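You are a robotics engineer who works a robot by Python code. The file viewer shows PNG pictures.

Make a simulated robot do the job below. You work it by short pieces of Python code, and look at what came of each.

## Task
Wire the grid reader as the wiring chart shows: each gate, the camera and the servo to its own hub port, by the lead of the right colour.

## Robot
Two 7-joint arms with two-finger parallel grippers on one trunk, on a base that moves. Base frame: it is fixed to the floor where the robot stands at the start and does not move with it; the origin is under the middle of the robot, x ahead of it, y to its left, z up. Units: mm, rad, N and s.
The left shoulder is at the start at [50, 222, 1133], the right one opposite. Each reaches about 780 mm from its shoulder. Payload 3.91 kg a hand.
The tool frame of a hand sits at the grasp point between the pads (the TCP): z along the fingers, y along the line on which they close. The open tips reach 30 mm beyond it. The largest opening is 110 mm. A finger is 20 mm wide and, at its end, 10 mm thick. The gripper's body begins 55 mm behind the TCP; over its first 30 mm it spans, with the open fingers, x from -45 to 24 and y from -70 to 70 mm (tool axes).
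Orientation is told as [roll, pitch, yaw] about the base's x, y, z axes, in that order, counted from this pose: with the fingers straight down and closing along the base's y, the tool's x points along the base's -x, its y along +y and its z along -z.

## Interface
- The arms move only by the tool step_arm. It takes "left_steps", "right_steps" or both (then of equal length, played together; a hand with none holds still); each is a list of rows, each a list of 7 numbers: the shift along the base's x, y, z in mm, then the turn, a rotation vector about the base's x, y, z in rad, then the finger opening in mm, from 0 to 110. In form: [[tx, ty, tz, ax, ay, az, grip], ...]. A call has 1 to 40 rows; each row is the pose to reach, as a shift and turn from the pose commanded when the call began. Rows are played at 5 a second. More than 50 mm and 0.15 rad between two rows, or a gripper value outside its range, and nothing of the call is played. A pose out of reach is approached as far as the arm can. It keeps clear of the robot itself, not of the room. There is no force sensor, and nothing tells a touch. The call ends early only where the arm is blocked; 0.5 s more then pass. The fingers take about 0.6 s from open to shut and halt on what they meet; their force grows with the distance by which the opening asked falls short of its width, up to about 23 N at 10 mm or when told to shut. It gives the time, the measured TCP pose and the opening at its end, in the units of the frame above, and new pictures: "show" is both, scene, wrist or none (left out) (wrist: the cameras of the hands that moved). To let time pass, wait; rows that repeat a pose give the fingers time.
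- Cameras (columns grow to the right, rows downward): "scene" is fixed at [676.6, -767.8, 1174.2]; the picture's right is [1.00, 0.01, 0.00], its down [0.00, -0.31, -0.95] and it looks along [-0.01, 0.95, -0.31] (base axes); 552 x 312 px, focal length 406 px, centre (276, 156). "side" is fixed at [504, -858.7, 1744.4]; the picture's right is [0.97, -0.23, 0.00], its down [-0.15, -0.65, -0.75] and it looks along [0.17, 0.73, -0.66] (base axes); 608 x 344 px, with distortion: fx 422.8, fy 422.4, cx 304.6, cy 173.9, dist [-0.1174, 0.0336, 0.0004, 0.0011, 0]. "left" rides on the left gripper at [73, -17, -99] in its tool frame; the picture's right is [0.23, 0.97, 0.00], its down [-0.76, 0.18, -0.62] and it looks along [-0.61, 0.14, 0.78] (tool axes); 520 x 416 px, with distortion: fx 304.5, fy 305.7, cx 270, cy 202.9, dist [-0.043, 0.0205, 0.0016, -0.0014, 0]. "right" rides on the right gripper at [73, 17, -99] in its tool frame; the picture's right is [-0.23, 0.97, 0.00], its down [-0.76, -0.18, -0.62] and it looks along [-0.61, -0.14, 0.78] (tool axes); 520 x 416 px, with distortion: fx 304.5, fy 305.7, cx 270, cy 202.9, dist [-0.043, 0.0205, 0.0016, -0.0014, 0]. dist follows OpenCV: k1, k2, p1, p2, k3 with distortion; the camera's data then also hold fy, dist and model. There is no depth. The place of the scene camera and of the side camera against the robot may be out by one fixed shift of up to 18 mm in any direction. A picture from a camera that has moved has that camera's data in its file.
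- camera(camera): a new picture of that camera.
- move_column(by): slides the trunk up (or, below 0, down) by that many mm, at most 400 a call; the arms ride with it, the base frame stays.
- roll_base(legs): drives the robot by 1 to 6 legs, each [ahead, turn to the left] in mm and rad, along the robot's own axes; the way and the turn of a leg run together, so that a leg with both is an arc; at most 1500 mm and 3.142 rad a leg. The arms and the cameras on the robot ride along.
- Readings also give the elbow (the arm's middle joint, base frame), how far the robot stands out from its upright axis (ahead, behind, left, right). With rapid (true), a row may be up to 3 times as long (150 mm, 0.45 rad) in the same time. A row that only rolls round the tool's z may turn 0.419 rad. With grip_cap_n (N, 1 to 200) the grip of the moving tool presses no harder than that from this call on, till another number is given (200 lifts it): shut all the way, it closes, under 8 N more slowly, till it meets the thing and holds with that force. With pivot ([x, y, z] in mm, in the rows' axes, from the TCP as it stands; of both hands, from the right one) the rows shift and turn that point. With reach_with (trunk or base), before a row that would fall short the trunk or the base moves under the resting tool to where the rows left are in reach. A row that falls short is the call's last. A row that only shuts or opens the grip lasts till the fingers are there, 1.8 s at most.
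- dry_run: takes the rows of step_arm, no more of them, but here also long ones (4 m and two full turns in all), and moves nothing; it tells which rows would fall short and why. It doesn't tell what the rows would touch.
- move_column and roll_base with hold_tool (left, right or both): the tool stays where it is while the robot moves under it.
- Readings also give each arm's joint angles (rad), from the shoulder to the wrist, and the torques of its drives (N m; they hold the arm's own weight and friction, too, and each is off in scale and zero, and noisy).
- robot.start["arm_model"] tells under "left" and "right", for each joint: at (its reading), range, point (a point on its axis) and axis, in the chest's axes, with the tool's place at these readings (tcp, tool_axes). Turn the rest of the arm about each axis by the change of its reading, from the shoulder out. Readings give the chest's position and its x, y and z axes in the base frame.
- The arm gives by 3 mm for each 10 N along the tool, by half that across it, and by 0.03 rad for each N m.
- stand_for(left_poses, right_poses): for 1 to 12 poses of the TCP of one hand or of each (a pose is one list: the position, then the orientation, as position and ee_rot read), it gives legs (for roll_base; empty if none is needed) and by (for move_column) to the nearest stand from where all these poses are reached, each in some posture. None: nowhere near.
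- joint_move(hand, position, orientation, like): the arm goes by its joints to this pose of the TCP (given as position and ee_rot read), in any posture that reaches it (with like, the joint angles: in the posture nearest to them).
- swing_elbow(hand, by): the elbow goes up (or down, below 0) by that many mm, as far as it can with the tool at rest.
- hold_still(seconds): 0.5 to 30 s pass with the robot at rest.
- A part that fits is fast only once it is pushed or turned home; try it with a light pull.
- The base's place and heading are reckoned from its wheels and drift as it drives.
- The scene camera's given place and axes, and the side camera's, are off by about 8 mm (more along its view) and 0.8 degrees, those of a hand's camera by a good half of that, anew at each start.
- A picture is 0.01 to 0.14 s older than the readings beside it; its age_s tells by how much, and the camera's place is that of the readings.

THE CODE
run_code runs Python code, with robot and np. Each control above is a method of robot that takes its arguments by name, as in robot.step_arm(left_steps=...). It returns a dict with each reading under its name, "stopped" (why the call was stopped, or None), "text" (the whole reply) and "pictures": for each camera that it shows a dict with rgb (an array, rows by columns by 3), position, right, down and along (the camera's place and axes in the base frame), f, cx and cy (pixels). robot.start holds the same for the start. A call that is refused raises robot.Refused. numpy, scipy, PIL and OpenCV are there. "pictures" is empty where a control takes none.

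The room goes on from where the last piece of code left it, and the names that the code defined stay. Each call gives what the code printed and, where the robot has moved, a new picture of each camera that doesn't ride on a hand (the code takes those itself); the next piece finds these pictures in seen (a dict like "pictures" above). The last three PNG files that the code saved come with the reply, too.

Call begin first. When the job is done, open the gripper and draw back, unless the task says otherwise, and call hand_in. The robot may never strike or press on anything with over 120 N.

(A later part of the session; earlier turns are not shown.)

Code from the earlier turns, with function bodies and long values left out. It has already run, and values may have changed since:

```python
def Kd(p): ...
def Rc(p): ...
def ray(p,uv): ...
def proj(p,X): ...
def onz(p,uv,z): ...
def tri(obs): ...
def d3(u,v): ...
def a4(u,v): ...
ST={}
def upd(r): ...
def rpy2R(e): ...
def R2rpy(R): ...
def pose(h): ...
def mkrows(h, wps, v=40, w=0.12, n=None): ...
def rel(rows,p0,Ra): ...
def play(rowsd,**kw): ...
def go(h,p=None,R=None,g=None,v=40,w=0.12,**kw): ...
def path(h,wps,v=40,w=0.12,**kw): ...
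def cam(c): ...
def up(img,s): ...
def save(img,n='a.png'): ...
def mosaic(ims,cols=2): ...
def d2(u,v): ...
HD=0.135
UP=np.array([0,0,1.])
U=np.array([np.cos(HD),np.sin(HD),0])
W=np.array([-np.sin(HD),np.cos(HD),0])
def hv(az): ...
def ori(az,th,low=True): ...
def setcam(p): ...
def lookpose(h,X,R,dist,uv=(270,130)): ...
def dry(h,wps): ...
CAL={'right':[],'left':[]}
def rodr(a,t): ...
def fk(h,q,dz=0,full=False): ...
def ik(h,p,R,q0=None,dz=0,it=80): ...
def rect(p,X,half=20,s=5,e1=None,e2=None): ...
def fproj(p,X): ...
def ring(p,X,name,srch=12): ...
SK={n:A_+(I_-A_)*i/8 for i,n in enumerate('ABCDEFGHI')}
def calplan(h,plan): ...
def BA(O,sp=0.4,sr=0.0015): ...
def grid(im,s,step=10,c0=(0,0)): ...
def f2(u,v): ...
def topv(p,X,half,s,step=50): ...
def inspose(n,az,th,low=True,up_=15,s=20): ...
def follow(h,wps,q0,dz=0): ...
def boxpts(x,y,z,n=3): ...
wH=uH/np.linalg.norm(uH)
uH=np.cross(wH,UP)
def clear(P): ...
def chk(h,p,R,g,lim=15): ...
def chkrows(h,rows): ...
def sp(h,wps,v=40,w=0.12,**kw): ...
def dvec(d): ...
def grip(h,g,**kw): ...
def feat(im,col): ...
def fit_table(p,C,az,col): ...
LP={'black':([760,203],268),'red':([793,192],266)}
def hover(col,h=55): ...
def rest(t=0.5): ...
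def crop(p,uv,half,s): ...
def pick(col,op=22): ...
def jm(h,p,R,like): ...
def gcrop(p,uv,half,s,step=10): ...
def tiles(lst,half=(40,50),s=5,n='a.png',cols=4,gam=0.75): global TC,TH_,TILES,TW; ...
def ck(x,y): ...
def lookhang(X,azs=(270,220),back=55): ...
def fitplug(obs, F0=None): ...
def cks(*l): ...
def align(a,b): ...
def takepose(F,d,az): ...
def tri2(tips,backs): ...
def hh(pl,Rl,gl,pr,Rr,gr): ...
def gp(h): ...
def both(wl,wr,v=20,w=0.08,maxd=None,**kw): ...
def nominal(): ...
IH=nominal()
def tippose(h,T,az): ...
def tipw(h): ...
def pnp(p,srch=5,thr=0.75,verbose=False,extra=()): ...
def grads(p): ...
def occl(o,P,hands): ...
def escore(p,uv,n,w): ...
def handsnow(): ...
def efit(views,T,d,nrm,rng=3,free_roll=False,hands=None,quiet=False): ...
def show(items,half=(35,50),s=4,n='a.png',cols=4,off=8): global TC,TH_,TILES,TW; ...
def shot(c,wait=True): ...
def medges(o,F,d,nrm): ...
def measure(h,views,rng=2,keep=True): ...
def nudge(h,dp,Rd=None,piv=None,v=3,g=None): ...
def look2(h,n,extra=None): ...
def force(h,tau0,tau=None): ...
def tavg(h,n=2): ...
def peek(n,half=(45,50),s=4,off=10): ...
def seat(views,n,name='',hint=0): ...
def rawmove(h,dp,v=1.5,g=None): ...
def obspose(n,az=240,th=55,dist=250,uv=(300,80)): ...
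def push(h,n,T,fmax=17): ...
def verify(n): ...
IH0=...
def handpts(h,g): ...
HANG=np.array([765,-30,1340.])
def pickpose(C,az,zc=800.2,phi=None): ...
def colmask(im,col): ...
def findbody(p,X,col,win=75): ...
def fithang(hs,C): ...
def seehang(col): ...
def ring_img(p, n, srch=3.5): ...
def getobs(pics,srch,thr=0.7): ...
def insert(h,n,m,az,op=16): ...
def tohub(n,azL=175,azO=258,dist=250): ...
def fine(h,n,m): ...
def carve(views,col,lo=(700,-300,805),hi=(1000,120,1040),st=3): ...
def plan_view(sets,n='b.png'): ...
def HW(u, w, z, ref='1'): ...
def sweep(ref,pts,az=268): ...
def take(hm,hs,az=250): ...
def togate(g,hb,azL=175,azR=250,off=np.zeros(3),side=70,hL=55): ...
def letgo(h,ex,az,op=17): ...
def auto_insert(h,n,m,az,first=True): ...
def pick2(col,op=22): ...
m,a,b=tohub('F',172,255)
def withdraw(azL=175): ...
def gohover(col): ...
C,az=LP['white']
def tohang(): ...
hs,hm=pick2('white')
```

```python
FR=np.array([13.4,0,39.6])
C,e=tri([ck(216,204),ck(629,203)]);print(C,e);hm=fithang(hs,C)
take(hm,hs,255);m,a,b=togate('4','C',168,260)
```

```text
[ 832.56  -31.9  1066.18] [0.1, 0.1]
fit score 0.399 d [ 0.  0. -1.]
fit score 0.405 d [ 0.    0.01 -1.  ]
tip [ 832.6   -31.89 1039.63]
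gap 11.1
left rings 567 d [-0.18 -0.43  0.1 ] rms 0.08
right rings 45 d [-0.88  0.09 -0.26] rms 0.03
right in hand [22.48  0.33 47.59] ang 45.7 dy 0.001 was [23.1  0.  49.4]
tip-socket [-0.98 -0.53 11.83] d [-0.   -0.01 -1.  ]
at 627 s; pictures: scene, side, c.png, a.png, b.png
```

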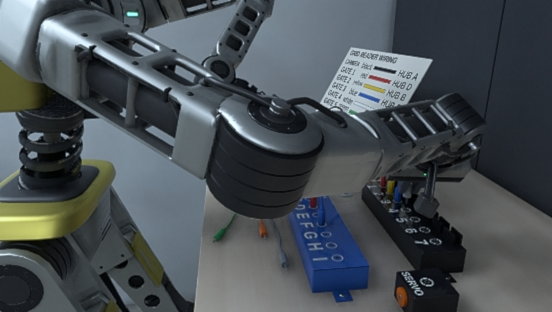

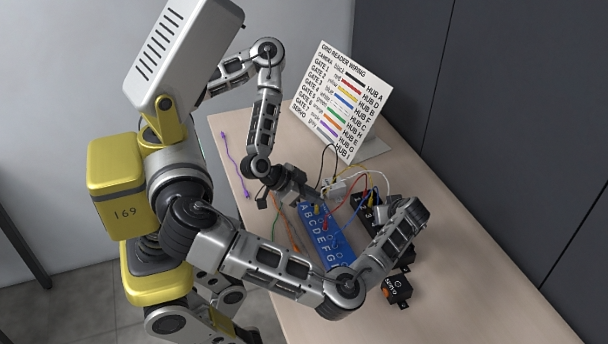

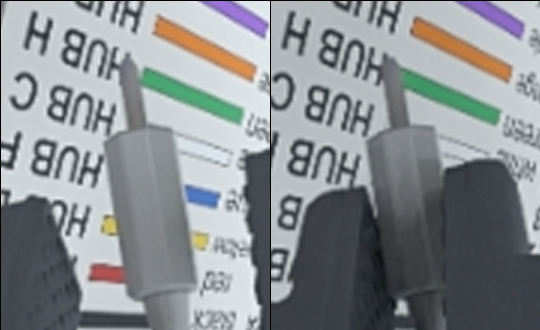

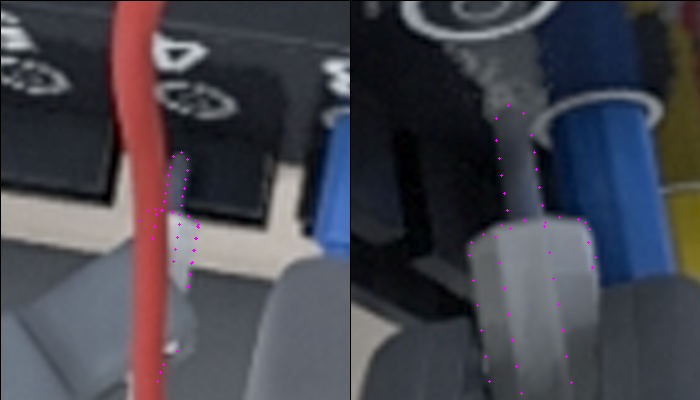

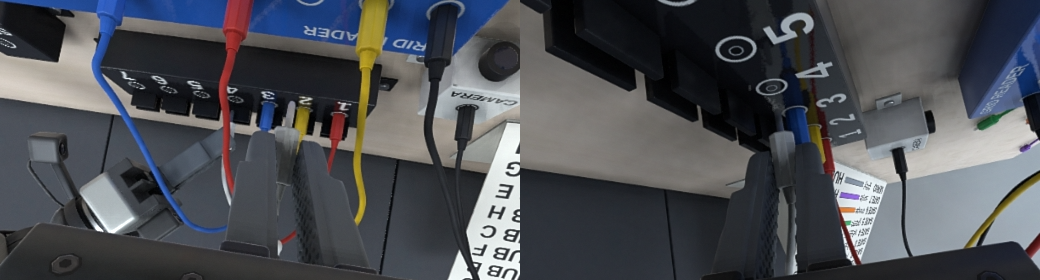

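```python
sp('left',[(*tippose('left',SK['C']+UP*55+wH*2,163),None)],v=5)
ok=auto_insert('right','4',m,260)
```

```text
left rings 467s d [-0.3   1.03  0.45] rms 0.06
right rings 45 d [-1.11  1.14  0.43] rms 0.05
right in hand [22.43  0.25 47.63] ang 45.5 dy -0.002 was [22.48  0.33 47.59]
tip-socket [ 0.08 -0.21  2.93] d [ 0.   -0.01 -1.  ]
['tip-fin:-1.6'] [1.07, 0.579, -1.176, 1.22, 1.798, -1.03, -1.023]
right 4 cmd/depth/force [(5.0, 2.2, 2.8), (7.0, 4.5, 4.3), (15.0, 8.1, 9.1), (17.5, 9.4, 11.3), (20.0, 13.1, 9.2), (22.5, 13.2, 12.2), (25.0, 13.3, 17.0)] lat [-3.18 -3.04]
seat 4 gap -1.0 score 0.347
at 646 s; pictures: scene, side, c.png, a.png
```

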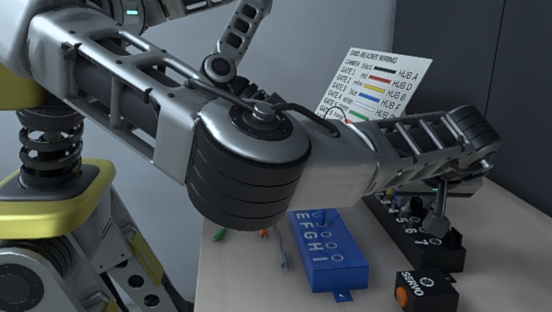

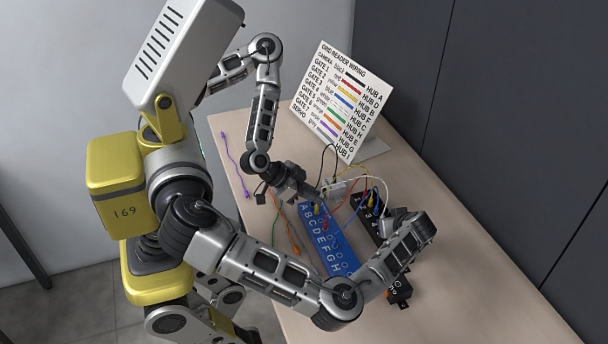

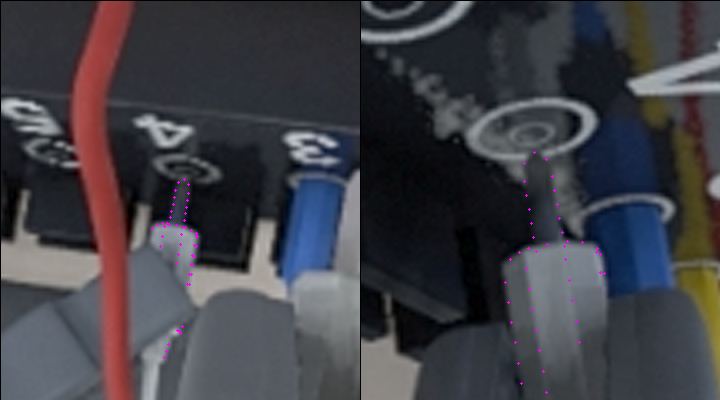

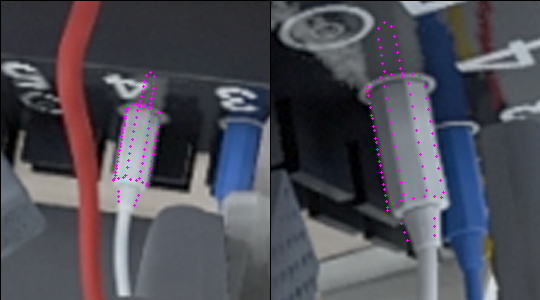

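```python
for az,dist in((250,270),(248,285),(246,300)):
    po,Ro=obspose('C',az,dist=dist);print(az,dist,(po-SK['C'])@uH,(po-SK['C'])@wH,hh(*tippose('left',SK['C']-UP*14,179),12,po,Ro,20),dry('right',[(po,Ro)])[:25])
def tohub(n,azL=175,azO=258,dist=250):
    po,Ro=obspose(n,azO,dist=dist);p=pose('right')[0];y=min(po[1],p[1]-60)-30
    sp('right',[([p[0]-5,p[1]-50,p[2]+30],None,20),([p[0]-20,y,970],None,20),([po[0],y,970],Ro,20),(po,Ro,20)],v=22)
    both([tippose('left',SK[n]+UP*50,azL),tippose('left',SK[n]+UP*9,azL)],[None,None],v=8)
    a=pnp(shot('left'),verbose=True);b=pnp(shot('right',False),verbose=True);m=measure('left',[a,b],3);print('tip-socket',m[0]-SK[n],'d',m[1].round(3))
    save(mosaic([a['rgb'][:280],b['rgb'][:280]]),'b.png');return fine('left',n,m)
m,a,b=tohub('C',179,248,285)
```

```text
250 270 -20.766908221950658 -133.49603893733578 33.730422649115624 every row is in reach
248 285 -30.463587030614413 -146.07102979675807 42.43108479099143 every row is in reach
246 300 -41.05713570609322 -158.11554382614275 53.25229724562675 every row is in reach
left rings CE d [-0.8   0.13 -1.14] rms 0.05
right rings EG56 d [-0.57 -0.14  1.26] rms 0.07
left in hand [19.9   0.34 46.77] ang 50.1 dy 0.018 was [21.   0.  47.5]
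tip-socket [ 0.64 -0.08 10.02] d [-0.    0.01 -1.  ]
left rings CE d [ 0.84 -0.42  0.85] rms 0.04
right rings EG56 d [-0.54 -0.16  1.26] rms 0.07
left in hand [20.15  0.02 46.38] ang 52.0 dy -0.014 was [19.9   0.34 46.77]
tip-socket [-0.12 -0.3   2.88] d [-0.03 -0.02 -1.  ]
at 655 s; pictures: scene, side, b.png, a.png
```

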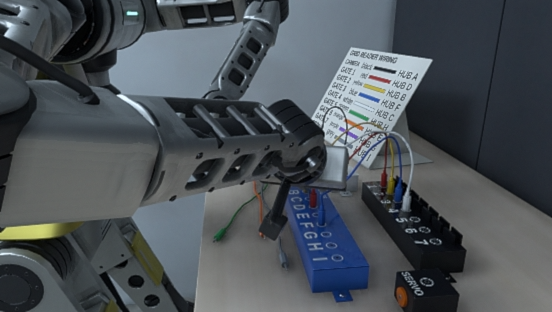

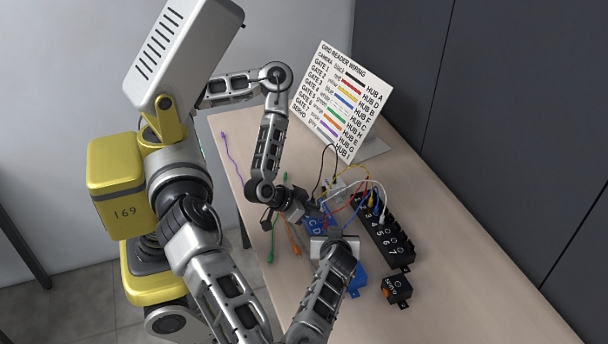

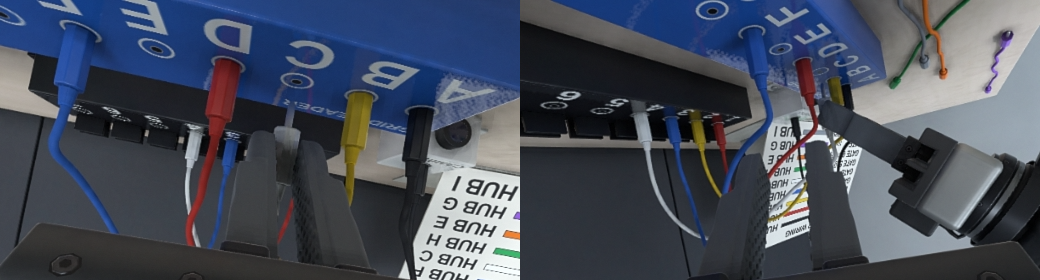

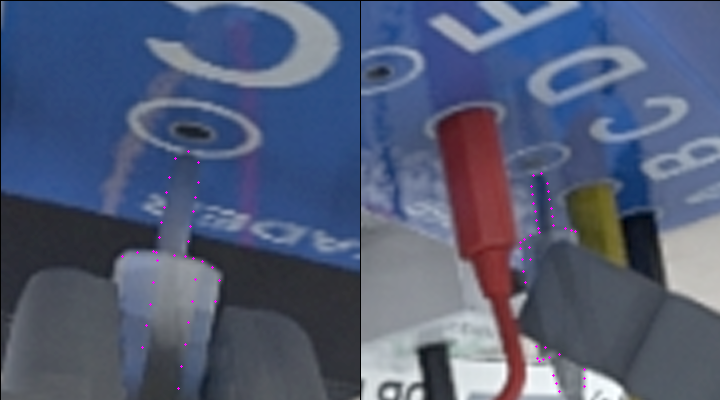

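```python
if insert('left','C',m,179): withdraw(179)
```

```text
['tip-hub:3.3'] [1.7, -0.084, -2.26, 2.065, -2.505, 1.508, -0.7]
left C cmd/depth/force [(5.0, 3.1, 2.3), (13.0, 7.5, 7.3), (15.5, 8.8, 11.9), (18.0, 12.6, 9.3), (20.5, 13.2, 13.3), (23.0, 13.5, 19.9)] lat [-1.54  1.65]
seat C gap 1.0 score 0.303
at 675 s; pictures: scene, side, a.png, b.png
```

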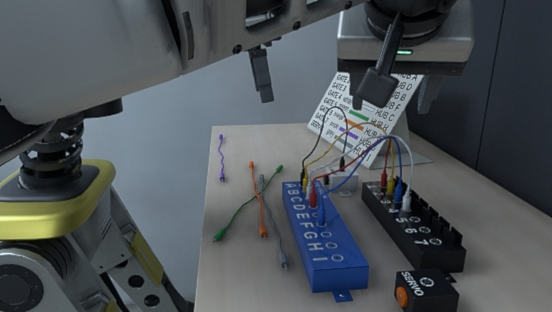

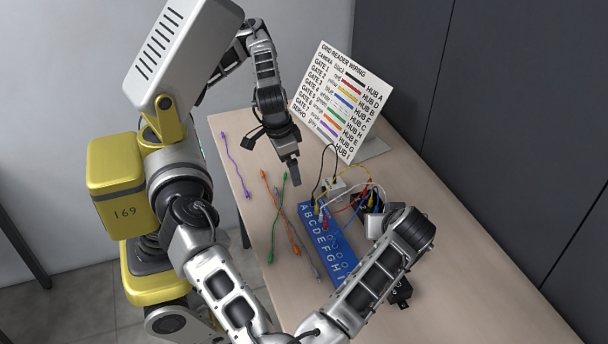

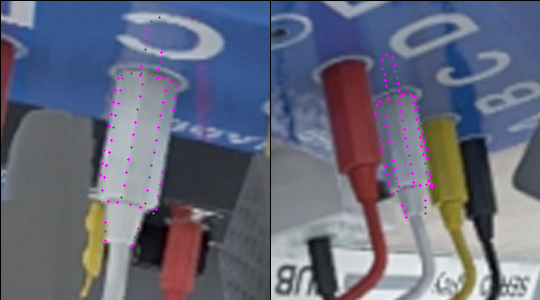

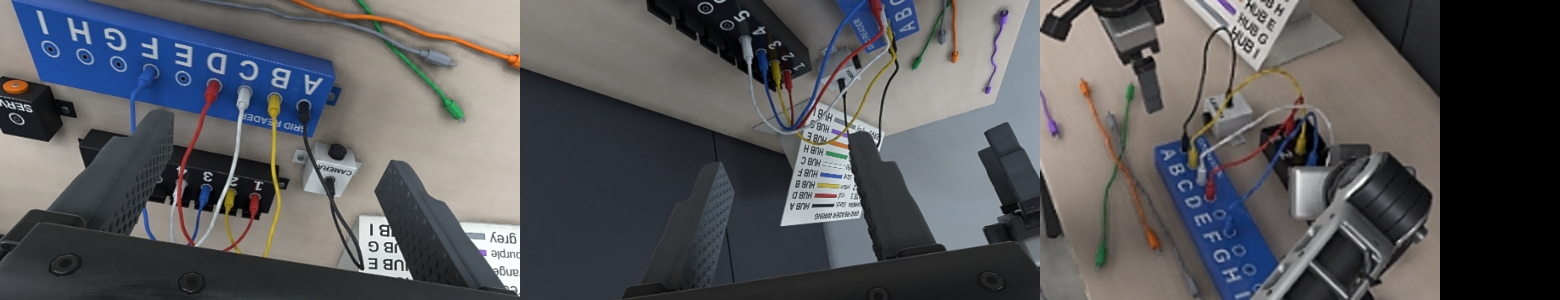

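```python
def hovertop(col,C,az):
    C=np.array([C[0],C[1],805.5]);R=ori(az+180,0);p=pose('left')[0]
    sp('left',[([p[0]-20,p[1]+30,1080],ori(215,0) if p[1]<100 else R,30),([C[0],C[1]-15,1040],R,40),([C[0]+8,C[1]-15,885],R,40)],v=28)
    e=shot('left');C,az,im=fit_table(e,C,az,col);LP[col+'L']=(C,az);save(mosaic([e['rgb'][:300],im]))
hovertop('orange',(608,200),88)
```

```text
orange C [609.14 203.52 805.5 ] az 86.7 q 145
at 680 s; pictures: scene, side, a.png
```

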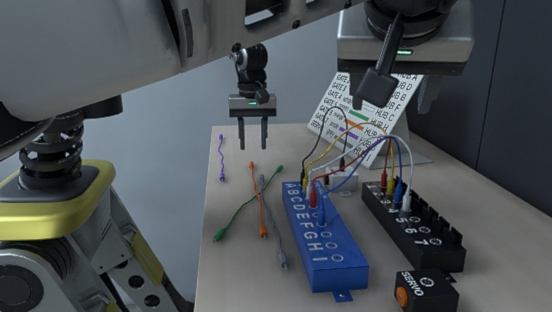

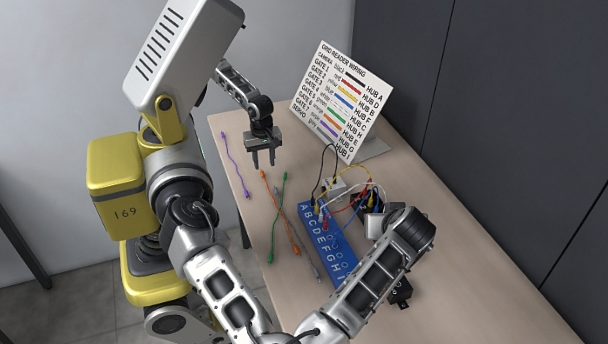

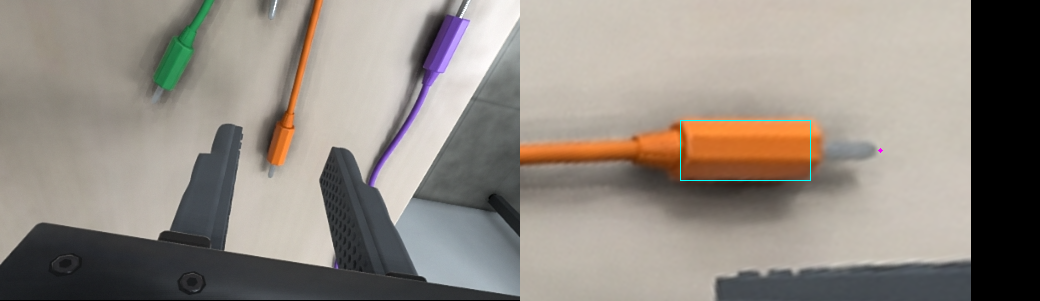

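```python
def relocate(col,peel,x0,y0=265):
    C,az=LP[col+'L'];R=ori(az+180,0)
    sp('left',[([C[0],C[1],850],R,22)],v=15);rest();sp('left',[([C[0],C[1],831.5],R,22)],v=6);g=grip('left',0);print('gap',g)
    if not 10<g<13: raise RuntimeError('bad grip')
    R=ori(270,0)
    sp('left',[([C[0],C[1],860],None,None)]+[(q,R,None) for q in peel],v=16);rest(1.5)
    sp('left',[([x0,y0,1200],R,None)],v=14);rest(3);c1=cam('side')
    o=np.array([x0,y0,0.])
    sp('left',[(o+W*w+UP*z,None,None) for w,z in((0,1148),(80,1080),(190,980),(272,870),(304,842))],v=14)
    sp('left',[(o+W*304+UP*832.5,None,None)],v=5);grip('left',22)
    sp('left',[(o+W*304+UP*900,None,None),(o+W*60+UP*1040,ori(270,-10),70)],v=25)
    e=shot('left');save(mosaic([e['rgb'][:300],up(c1['rgb'][50:200,180:400],2)]));return e
e=relocate('orange',[(612,160,950),(635,-10,1120),(640,-10,1200)],660)
```

```text
gap 11.1
off left [2.62 1.07 1.2 ] 0.003
at 713 s; pictures: scene, side, a.png
```

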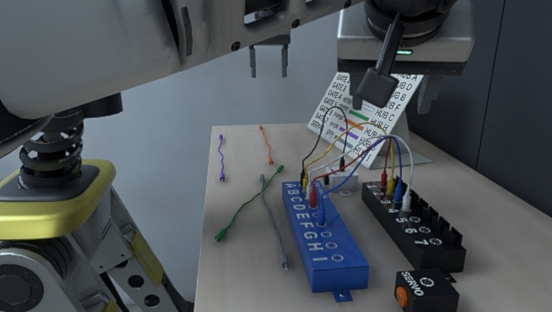

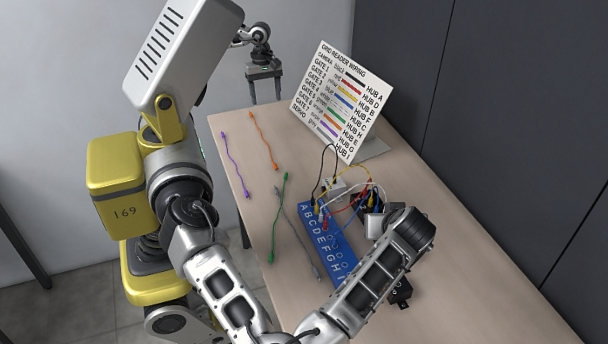

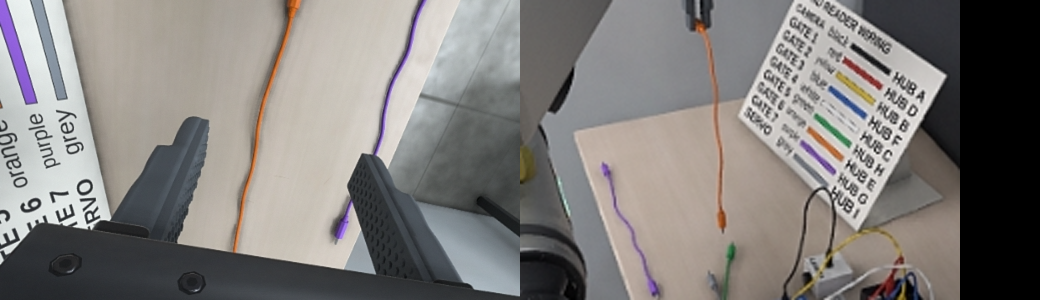

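```python
print('orange near',onz(e,(293,3),805.5))
def hovertop(col,C,az):
    C=np.array([C[0],C[1],805.5]);R=ori(az+180,0)
    sp('left',[([C[0],C[1]-15,1040],R,40),([C[0]+8,C[1]-15,885],R,40)],v=28)
    e=shot('left');C,az,im=fit_table(e,C,az,col);LP[col+'L']=(C,az);save(mosaic([e['rgb'][:300],im]))
hovertop('grey',(638,110),86)
```

```text
orange near [657.54 238.39 805.5 ]
grey C [639.24 113.99 805.5 ] az 86.8 q 151
at 717 s; pictures: scene, side, a.png
```

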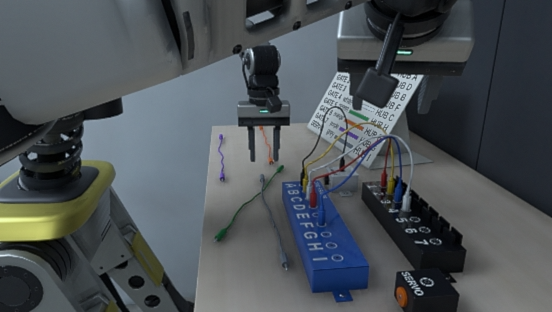

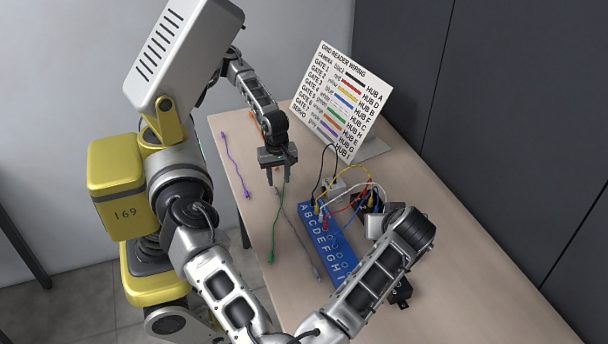

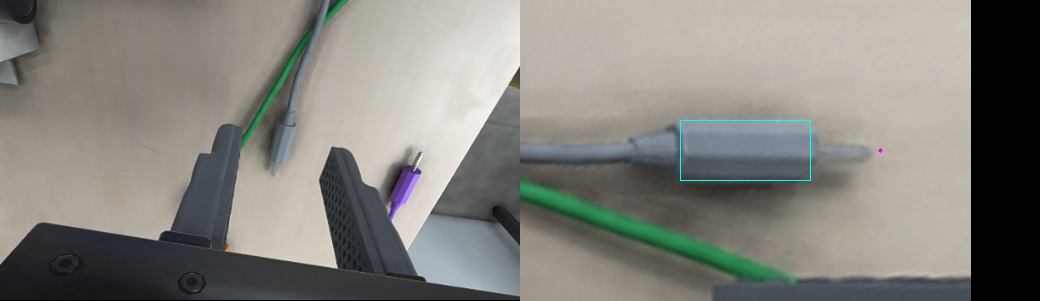

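```python
def relocate(col,peel,x0,y0=265,op=17,zg=833.3):
    C,az=LP[col+'L'];R=ori(az+180,0);C=C+hv(az)*2
    sp('left',[([C[0],C[1],850],R,op)],v=15);rest();sp('left',[([C[0],C[1],zg],R,op)],v=6);g=grip('left',0);print('gap',g)
    if not 10<g<13: raise RuntimeError('bad grip')
    R=ori(270,0)
    sp('left',[([C[0],C[1],860],None,None)]+[(q,R,None) for q in peel],v=16);rest(1.5)
    sp('left',[([655,150,1205],R,None),([x0,y0,1200],R,None)],v=14);rest(3);c1=cam('side')
    o=np.array([x0,y0,0.])
    sp('left',[(o+W*w+UP*z,None,None) for w,z in((0,1150),(80,1082),(190,982),(272,872),(302,844))],v=14)
    sp('left',[(o+W*302+UP*(zg+1),None,None)],v=5);grip('left',22)
    sp('left',[(o+W*302+UP*900,None,None),(o-W*30-U*30+UP*1040,ori(270,-10),70)],v=25)
    e=shot('left');save(mosaic([e['rgb'][:300],up(c1['rgb'][50:200,180:400],2)]));return e
e=relocate('grey',[(640,75,950),(655,-90,1120),(655,-90,1200)],730)
```

```text
gap 11.0
at 752 s; pictures: scene, side, a.png
```

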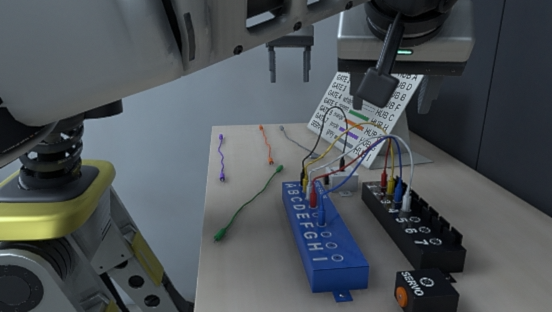

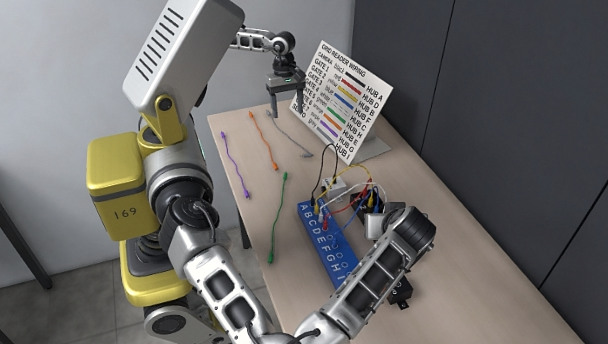

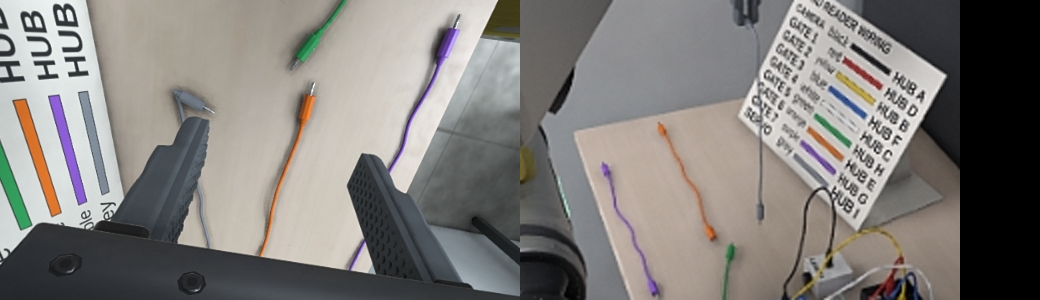

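```python
Cg=onz(e,(193,101),805.5);Tg_=onz(e,(213,110),805.5);azg=np.degrees(np.arctan2(*(Tg_-Cg)[[1,0]])-HD)%360;print(Cg,azg)
LP['orange']=(onz(e,(309,106),805.5),270);print(LP['orange'],onz(e,(313,83),805.5))
R=ori(azg,0);print(chk('left',np.array([Cg[0],Cg[1],831.5]),R,22))
sp('left',[([Cg[0]-20,Cg[1],1000],ori(215,0),40),([Cg[0]-10,Cg[1],890],R,40)],v=25)
e=shot('left');C,az,im=fit_table(e,Cg,azg,'grey');LP['greyN']=(C,az);save(mosaic([e['rgb'][:300],im]))
```

```text
[776.44 265.8  805.5 ] 167.22710295148443
(array([656.01, 227.86, 805.5 ]), 270) [661.62 204.36 805.5 ]
['tip-table:1.5']
grey C [776.22 265.54 805.5 ] az 163.7 q 138
at 756 s; pictures: scene, side, a.png
```

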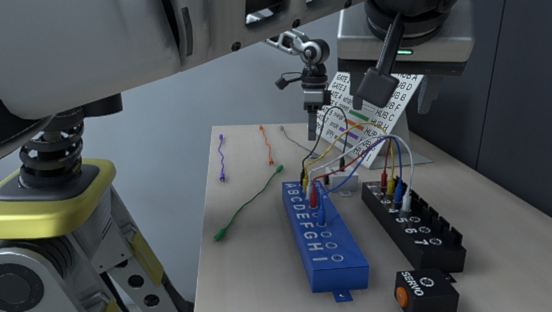

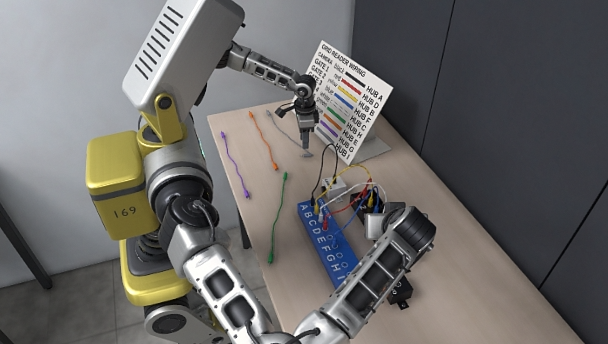

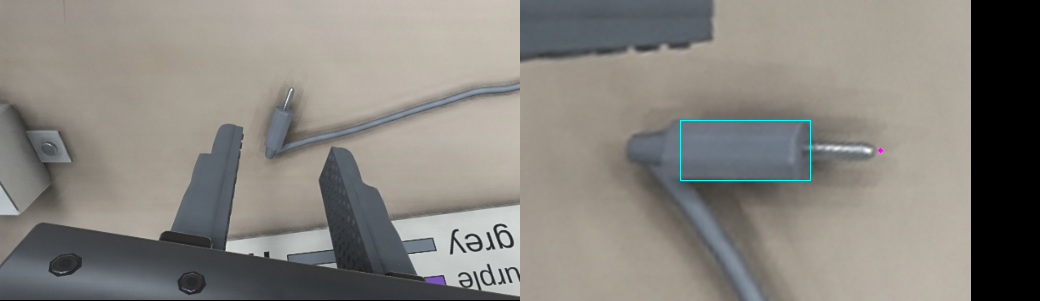

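```python
sp('left',[([735,225,890],ori(235,10),50)],v=25);e2=shot('left')
tiles([(x,fproj(x,C)[0]) for x in(e,e2)],(55,50),4)
```

```text
at 759 s; pictures: scene, side, a.png
```

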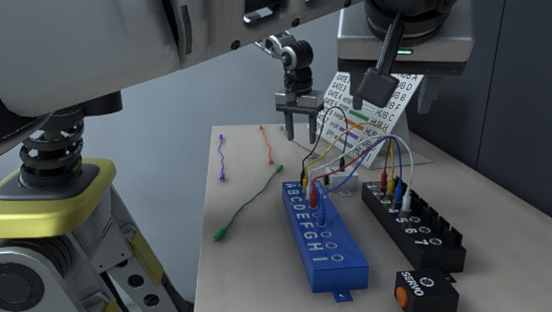

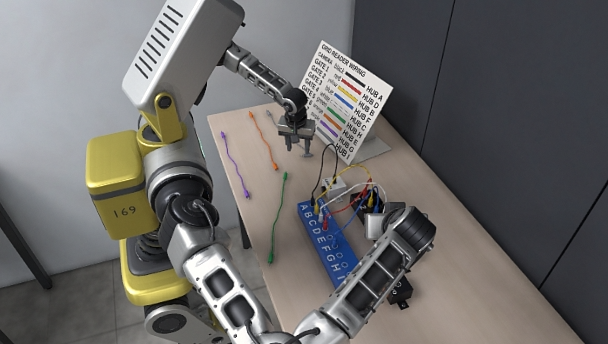

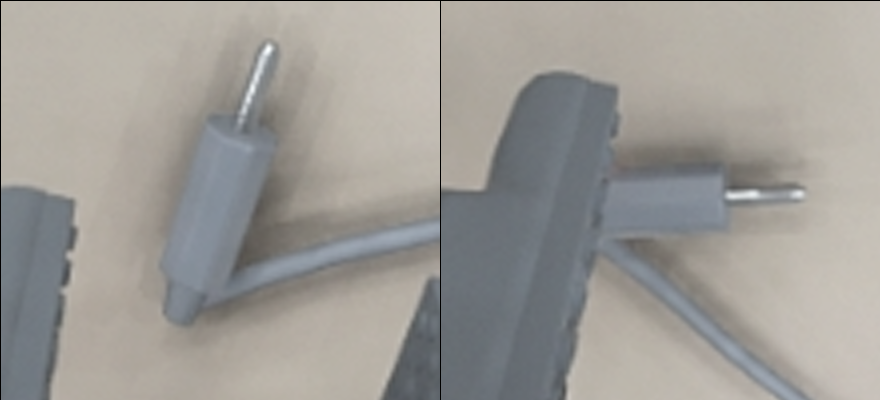

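```python
C,az=LP['greyN'];G_=C+hv(az)*5.5;R=ori(az,0);K_=C-hv(az)*22
sp('left',[([G_[0],G_[1],880],R,30),([G_[0],G_[1],848],R,18)],v=15);rest();sp('left',[([G_[0],G_[1],832],R,18)],v=6);g=grip('left',0);print(g)
assert 10<g<13
wp=[([G_[0],G_[1],838],R,None)]
for a_ in (190,220,250,275,290): q=K_+hv(a_)*27.5-U*(a_-az)*0.25;wp.append(([q[0],q[1],838],ori(a_,0),None))
q=q+hv(280)*18;wp+=[([q[0],q[1],838],ori(280,0),None)]
sp('left',wp,v=6,w=0.08);sp('left',[([q[0],q[1],832.6],None,None)],v=4);grip('left',22)
sp('left',[([q[0],q[1],880],None,None),([q[0]-20,q[1]+30,900],ori(275,-15),60)],v=20);e=shot('left');save(e['rgb'][:300]);LP['grey']=(q-hv(280)*5.5,280)
```

```text
11.2
at 776 s; pictures: scene, side, a.png
```

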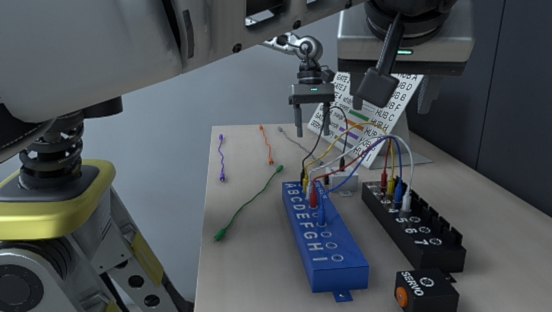

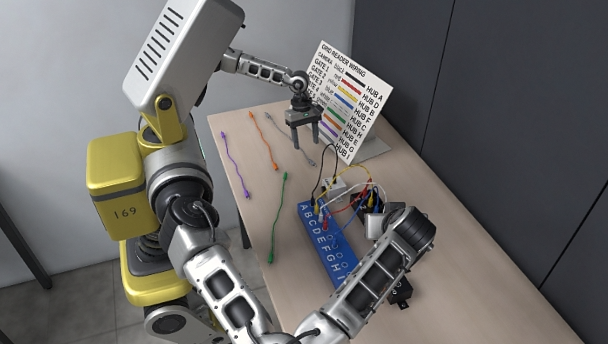

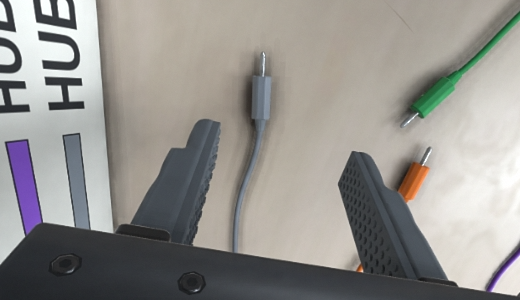

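```python
C,az,im=fit_table(e,onz(e,(261,97),805.5),278,'grey');LP['grey']=(C,az)
C,az,im=fit_table(e,onz(e,(414,182),805.5),270,'orange');LP['orange']=(C,az)
p=CAL['right'][8];C,az,im=fit_table(p,onz(p,(59,118),805.5),255,'green');LP['green']=(C,az)
sp('left',[([700,220,1040],None,26),([630,60,1060],ori(260,-25),26)],v=28);hover('green');print(ST['left_joint angles'])
```

```text
grey C [782.35 223.36 805.5 ] az 284.2 q 133
orange C [656.53 227.83 805.5 ] az 274.8 q 123
green C [ 577.07 -146.31  805.5 ] az 245.1 q 171
['tip-table:0.2']
green C [ 576.7  -147.65  805.5 ] az 244.6 q 122
[1.395, 0.459, -1.915, 2.126, -1.663, 0.644, -0.429]
at 782 s; pictures: scene, side, a.png
```

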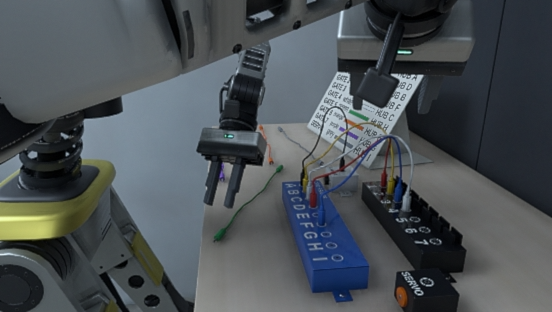

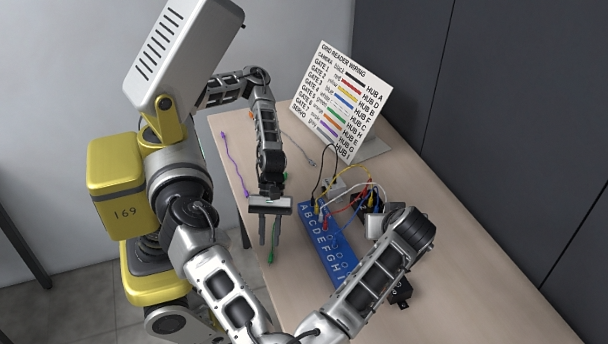

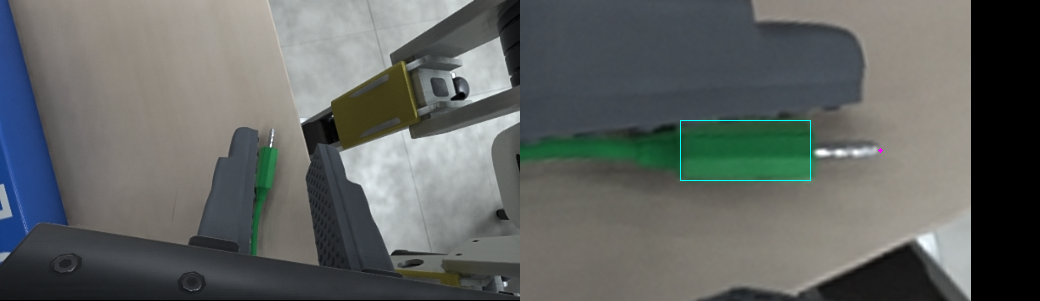

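```python
hs,hm=pick2('green')
```

```text
err [-0.09  1.32 -0.21]
gap 11.0 11.0
[2.346, 0.469, -1.45, 1.712, -1.529, 1.417, -2.135] 11.0
[ 832.68  -29.65 1069.17] [0.2, 0.2] [-2.52  0.05  0.07]
fit score 0.371 d [ 0.05  0.01 -1.  ]
fit score 0.367 d [ 0.05  0.01 -1.  ]
tip [ 834.19  -28.81 1042.22]
at 813 s; pictures: scene, side, b.png, a.png
```

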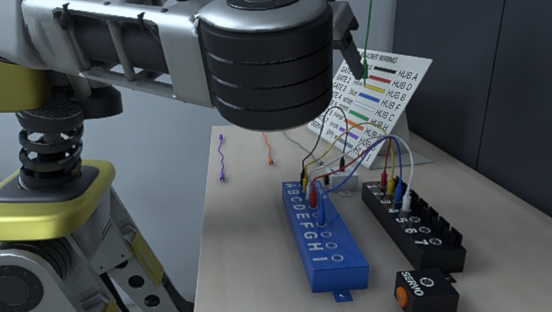

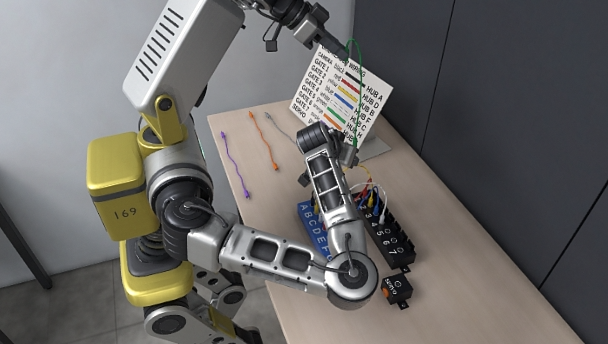

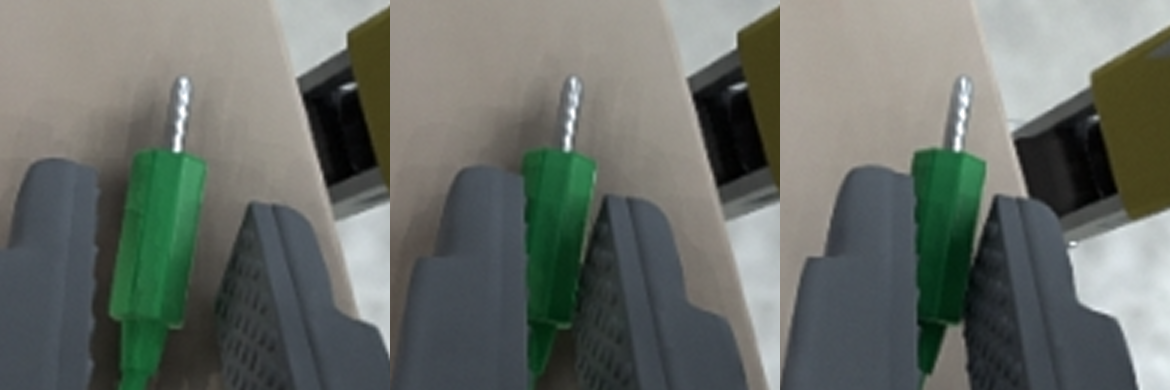

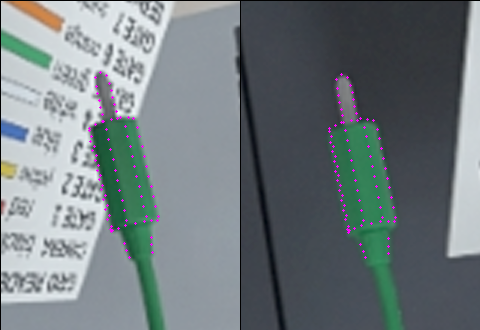

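```python
IH.update(IH0)
for n in 'HI':
  for az in(150,160,170): q,e_,mg,el=ik('left',*tippose('left',SK[n]-UP*20,az),[1.6,-0.2,-2.1,1.8,-2.5,1.4,-0.9]);print(n,az,q,round(e_,1),round(mg,2))
take(hm,hs,255);m,a,b=togate('5','H',160,260)
```

```text
H 150 [ 1.5  -0.22 -2.13  1.7  -2.71  1.17 -1.21] 0.0 0.15
H 160 [ 1.45 -0.29 -2.09  1.63 -2.64  1.33 -1.15] 0.0 0.11
H 170 [ 1.38 -0.36 -2.04  1.53 -2.6   1.48 -1.12] 0.0 0.04
I 150 [ 1.43 -0.29 -2.07  1.58 -2.69  1.17 -1.3 ] 0.0 0.11
I 160 [ 1.37 -0.36 -2.03  1.49 -2.65  1.33 -1.25] 0.0 0.04
I 170 [ 1.27 -0.39 -1.97  1.38 -2.67  1.49 -1.24] 22.3 0.01
gap 10.6
left rings 567s d [-0.01 -0.71 -0.69] rms 0.09
right rings 56 d [ 0.13 -0.1  -0.14] rms 0.05
right in hand [24.11  0.24 46.95] ang 44.6 dy -0.007 was [23.1  0.  49.4]
tip-socket [-1.08 -1.3  11.23] d [ 0.01  0.01 -1.  ]
at 830 s; pictures: scene, side, c.png, a.png, b.png
```

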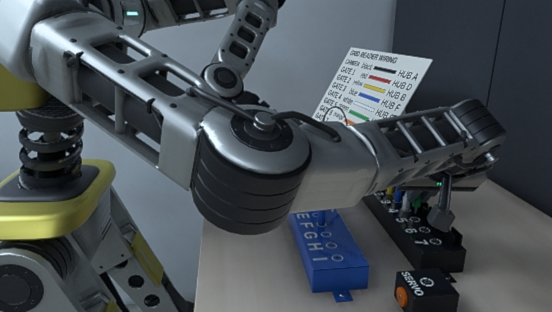

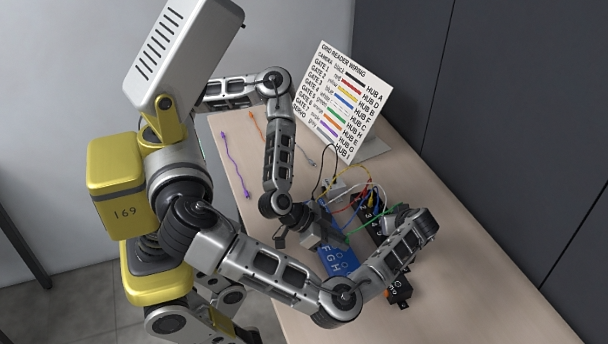

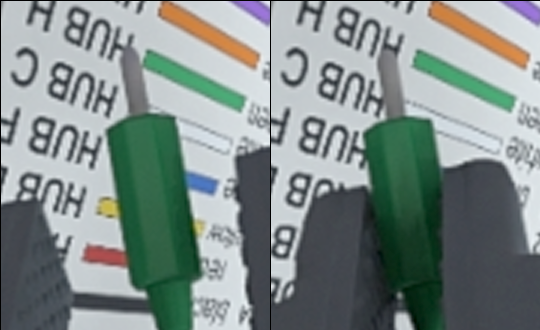

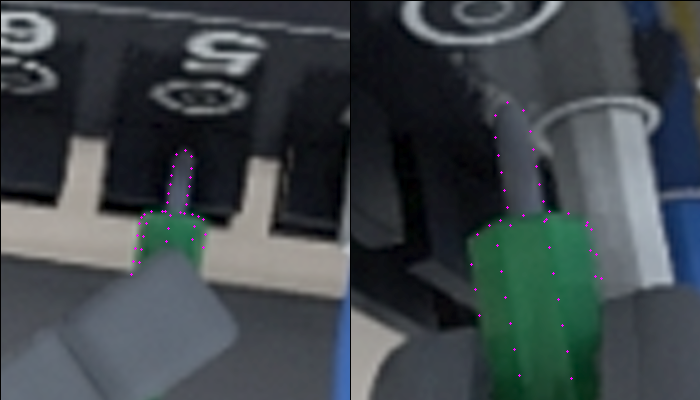

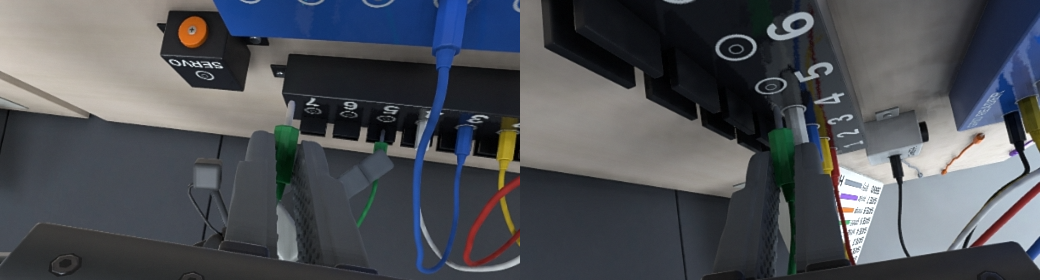

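```python
ok=auto_insert('right','5',m,260)
```

```text
left rings 567s d [-0.   -0.71 -0.67] rms 0.09
right rings 56 d [ 0.73  0.11 -0.67] rms 0.08
right in hand [23.66  0.06 47.42] ang 44.4 dy -0.009 was [24.11  0.24 46.95]
tip-socket [0.03 0.34 3.29] d [ 0.01  0.01 -1.  ]
['tip-fin:0.4'] [1.016, 0.621, -1.068, 1.203, 1.789, -1.112, -1.105]
right 5 cmd/depth/force [(5.0, 4.5, 3.2), (13.0, 9.9, 7.5), (15.5, 9.6, 11.0), (18.0, 13.6, 9.1), (20.5, 14.9, 10.9), (23.0, 14.9, 14.6), (25.5, 15.0, 19.5)] lat [-3.91 -3.31]
seat 5 gap 0.25 score 0.304
at 848 s; pictures: scene, side, c.png, a.png
```

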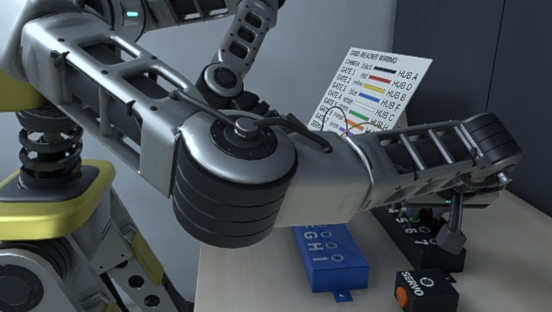

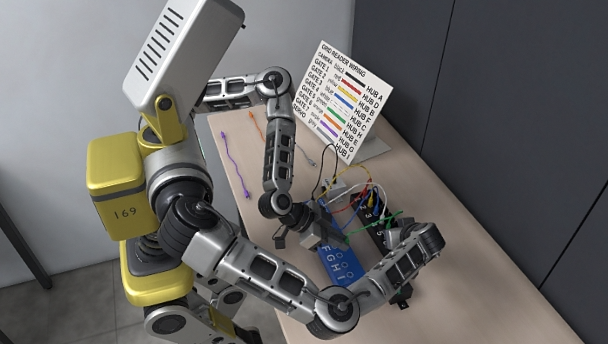

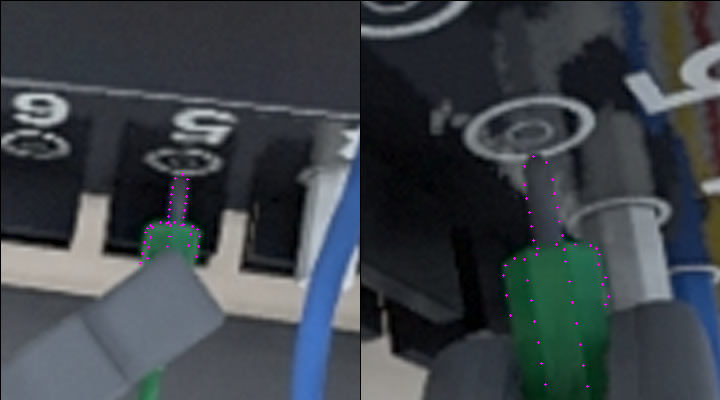

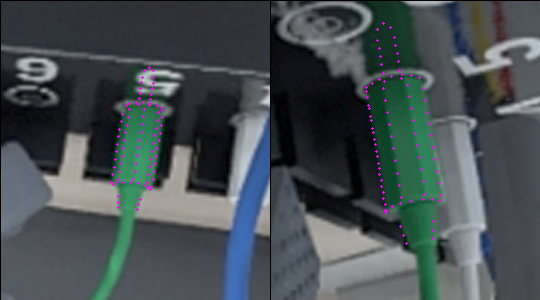

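```python
m,a,b=tohub('H',158,250,250);print(ST['left_joint angles'])
```

```text
left rings GHIs d [-1.1   1.3   0.11] rms 0.06
right rings HI67s d [-0.49  0.03  0.31] rms 0.06
left in hand [19.84  0.1  47.19] ang 49.6 dy 0.008 was [21.   0.  47.5]
tip-socket [0.84 0.01 8.74] d [ 0.01  0.   -1.  ]
left rings GHIs d [-0.79  0.49 -0.33] rms 0.08
right rings HI7s d [-0.53 -0.05  0.29] rms 0.06
left in hand [20.21 -0.01 46.88] ang 50.9 dy -0.0 was [19.84  0.1  47.19]
tip-socket [-0.42  0.16  3.8 ] d [-0.01  0.   -1.  ]
[1.581, -0.309, -2.108, 1.689, -2.562, 1.283, -1.105]
at 856 s; pictures: scene, side, b.png, a.png
```

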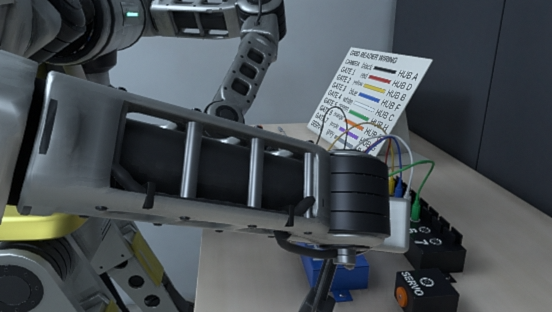

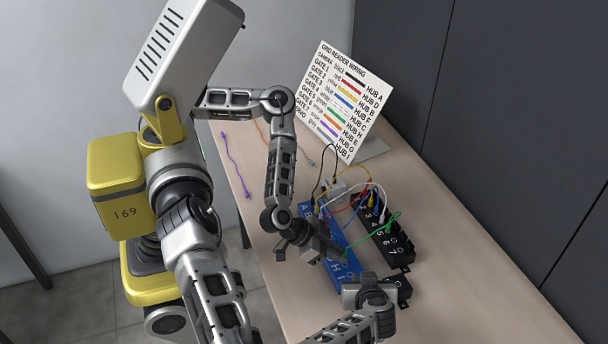

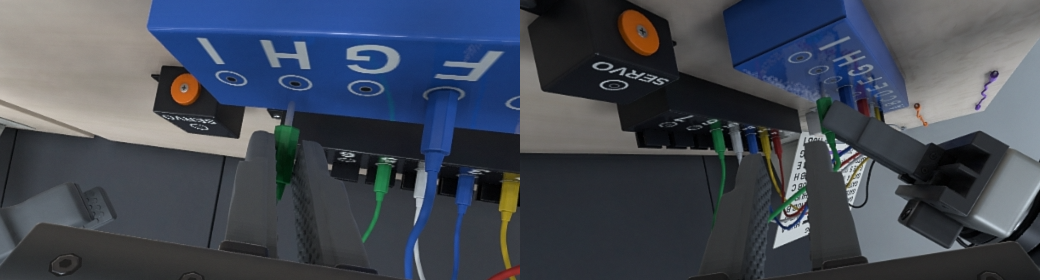

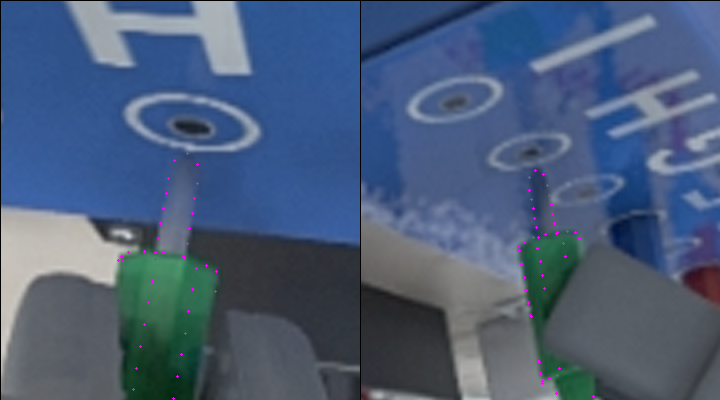

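```python
if insert('left','H',m,158):
    withdraw(158)
    sp('right',[([840,-380,1030],ori(260,45),100)]);v2=shot('right');v1=shot('left',False);G=carve([v1,v2],'green',(720,-380,845),(1000,-50,1020));plan_view([(G,(0,160,0))],'c.png')
```

```text
[] [1.581, -0.309, -2.108, 1.689, -2.562, 1.283, -1.105]
left H cmd/depth/force [(5.0, 3.8, 2.4), (13.0, 8.6, 7.1), (15.5, 10.3, 10.3), (18.0, 14.7, 7.2), (20.5, 15.0, 11.3), (23.0, 14.8, 16.8), (25.5, 15.2, 21.9)] lat [1.04 2.81]
seat H gap 0.0 score 0.334
at 879 s; pictures: scene, side, a.png, b.png, c.png
```

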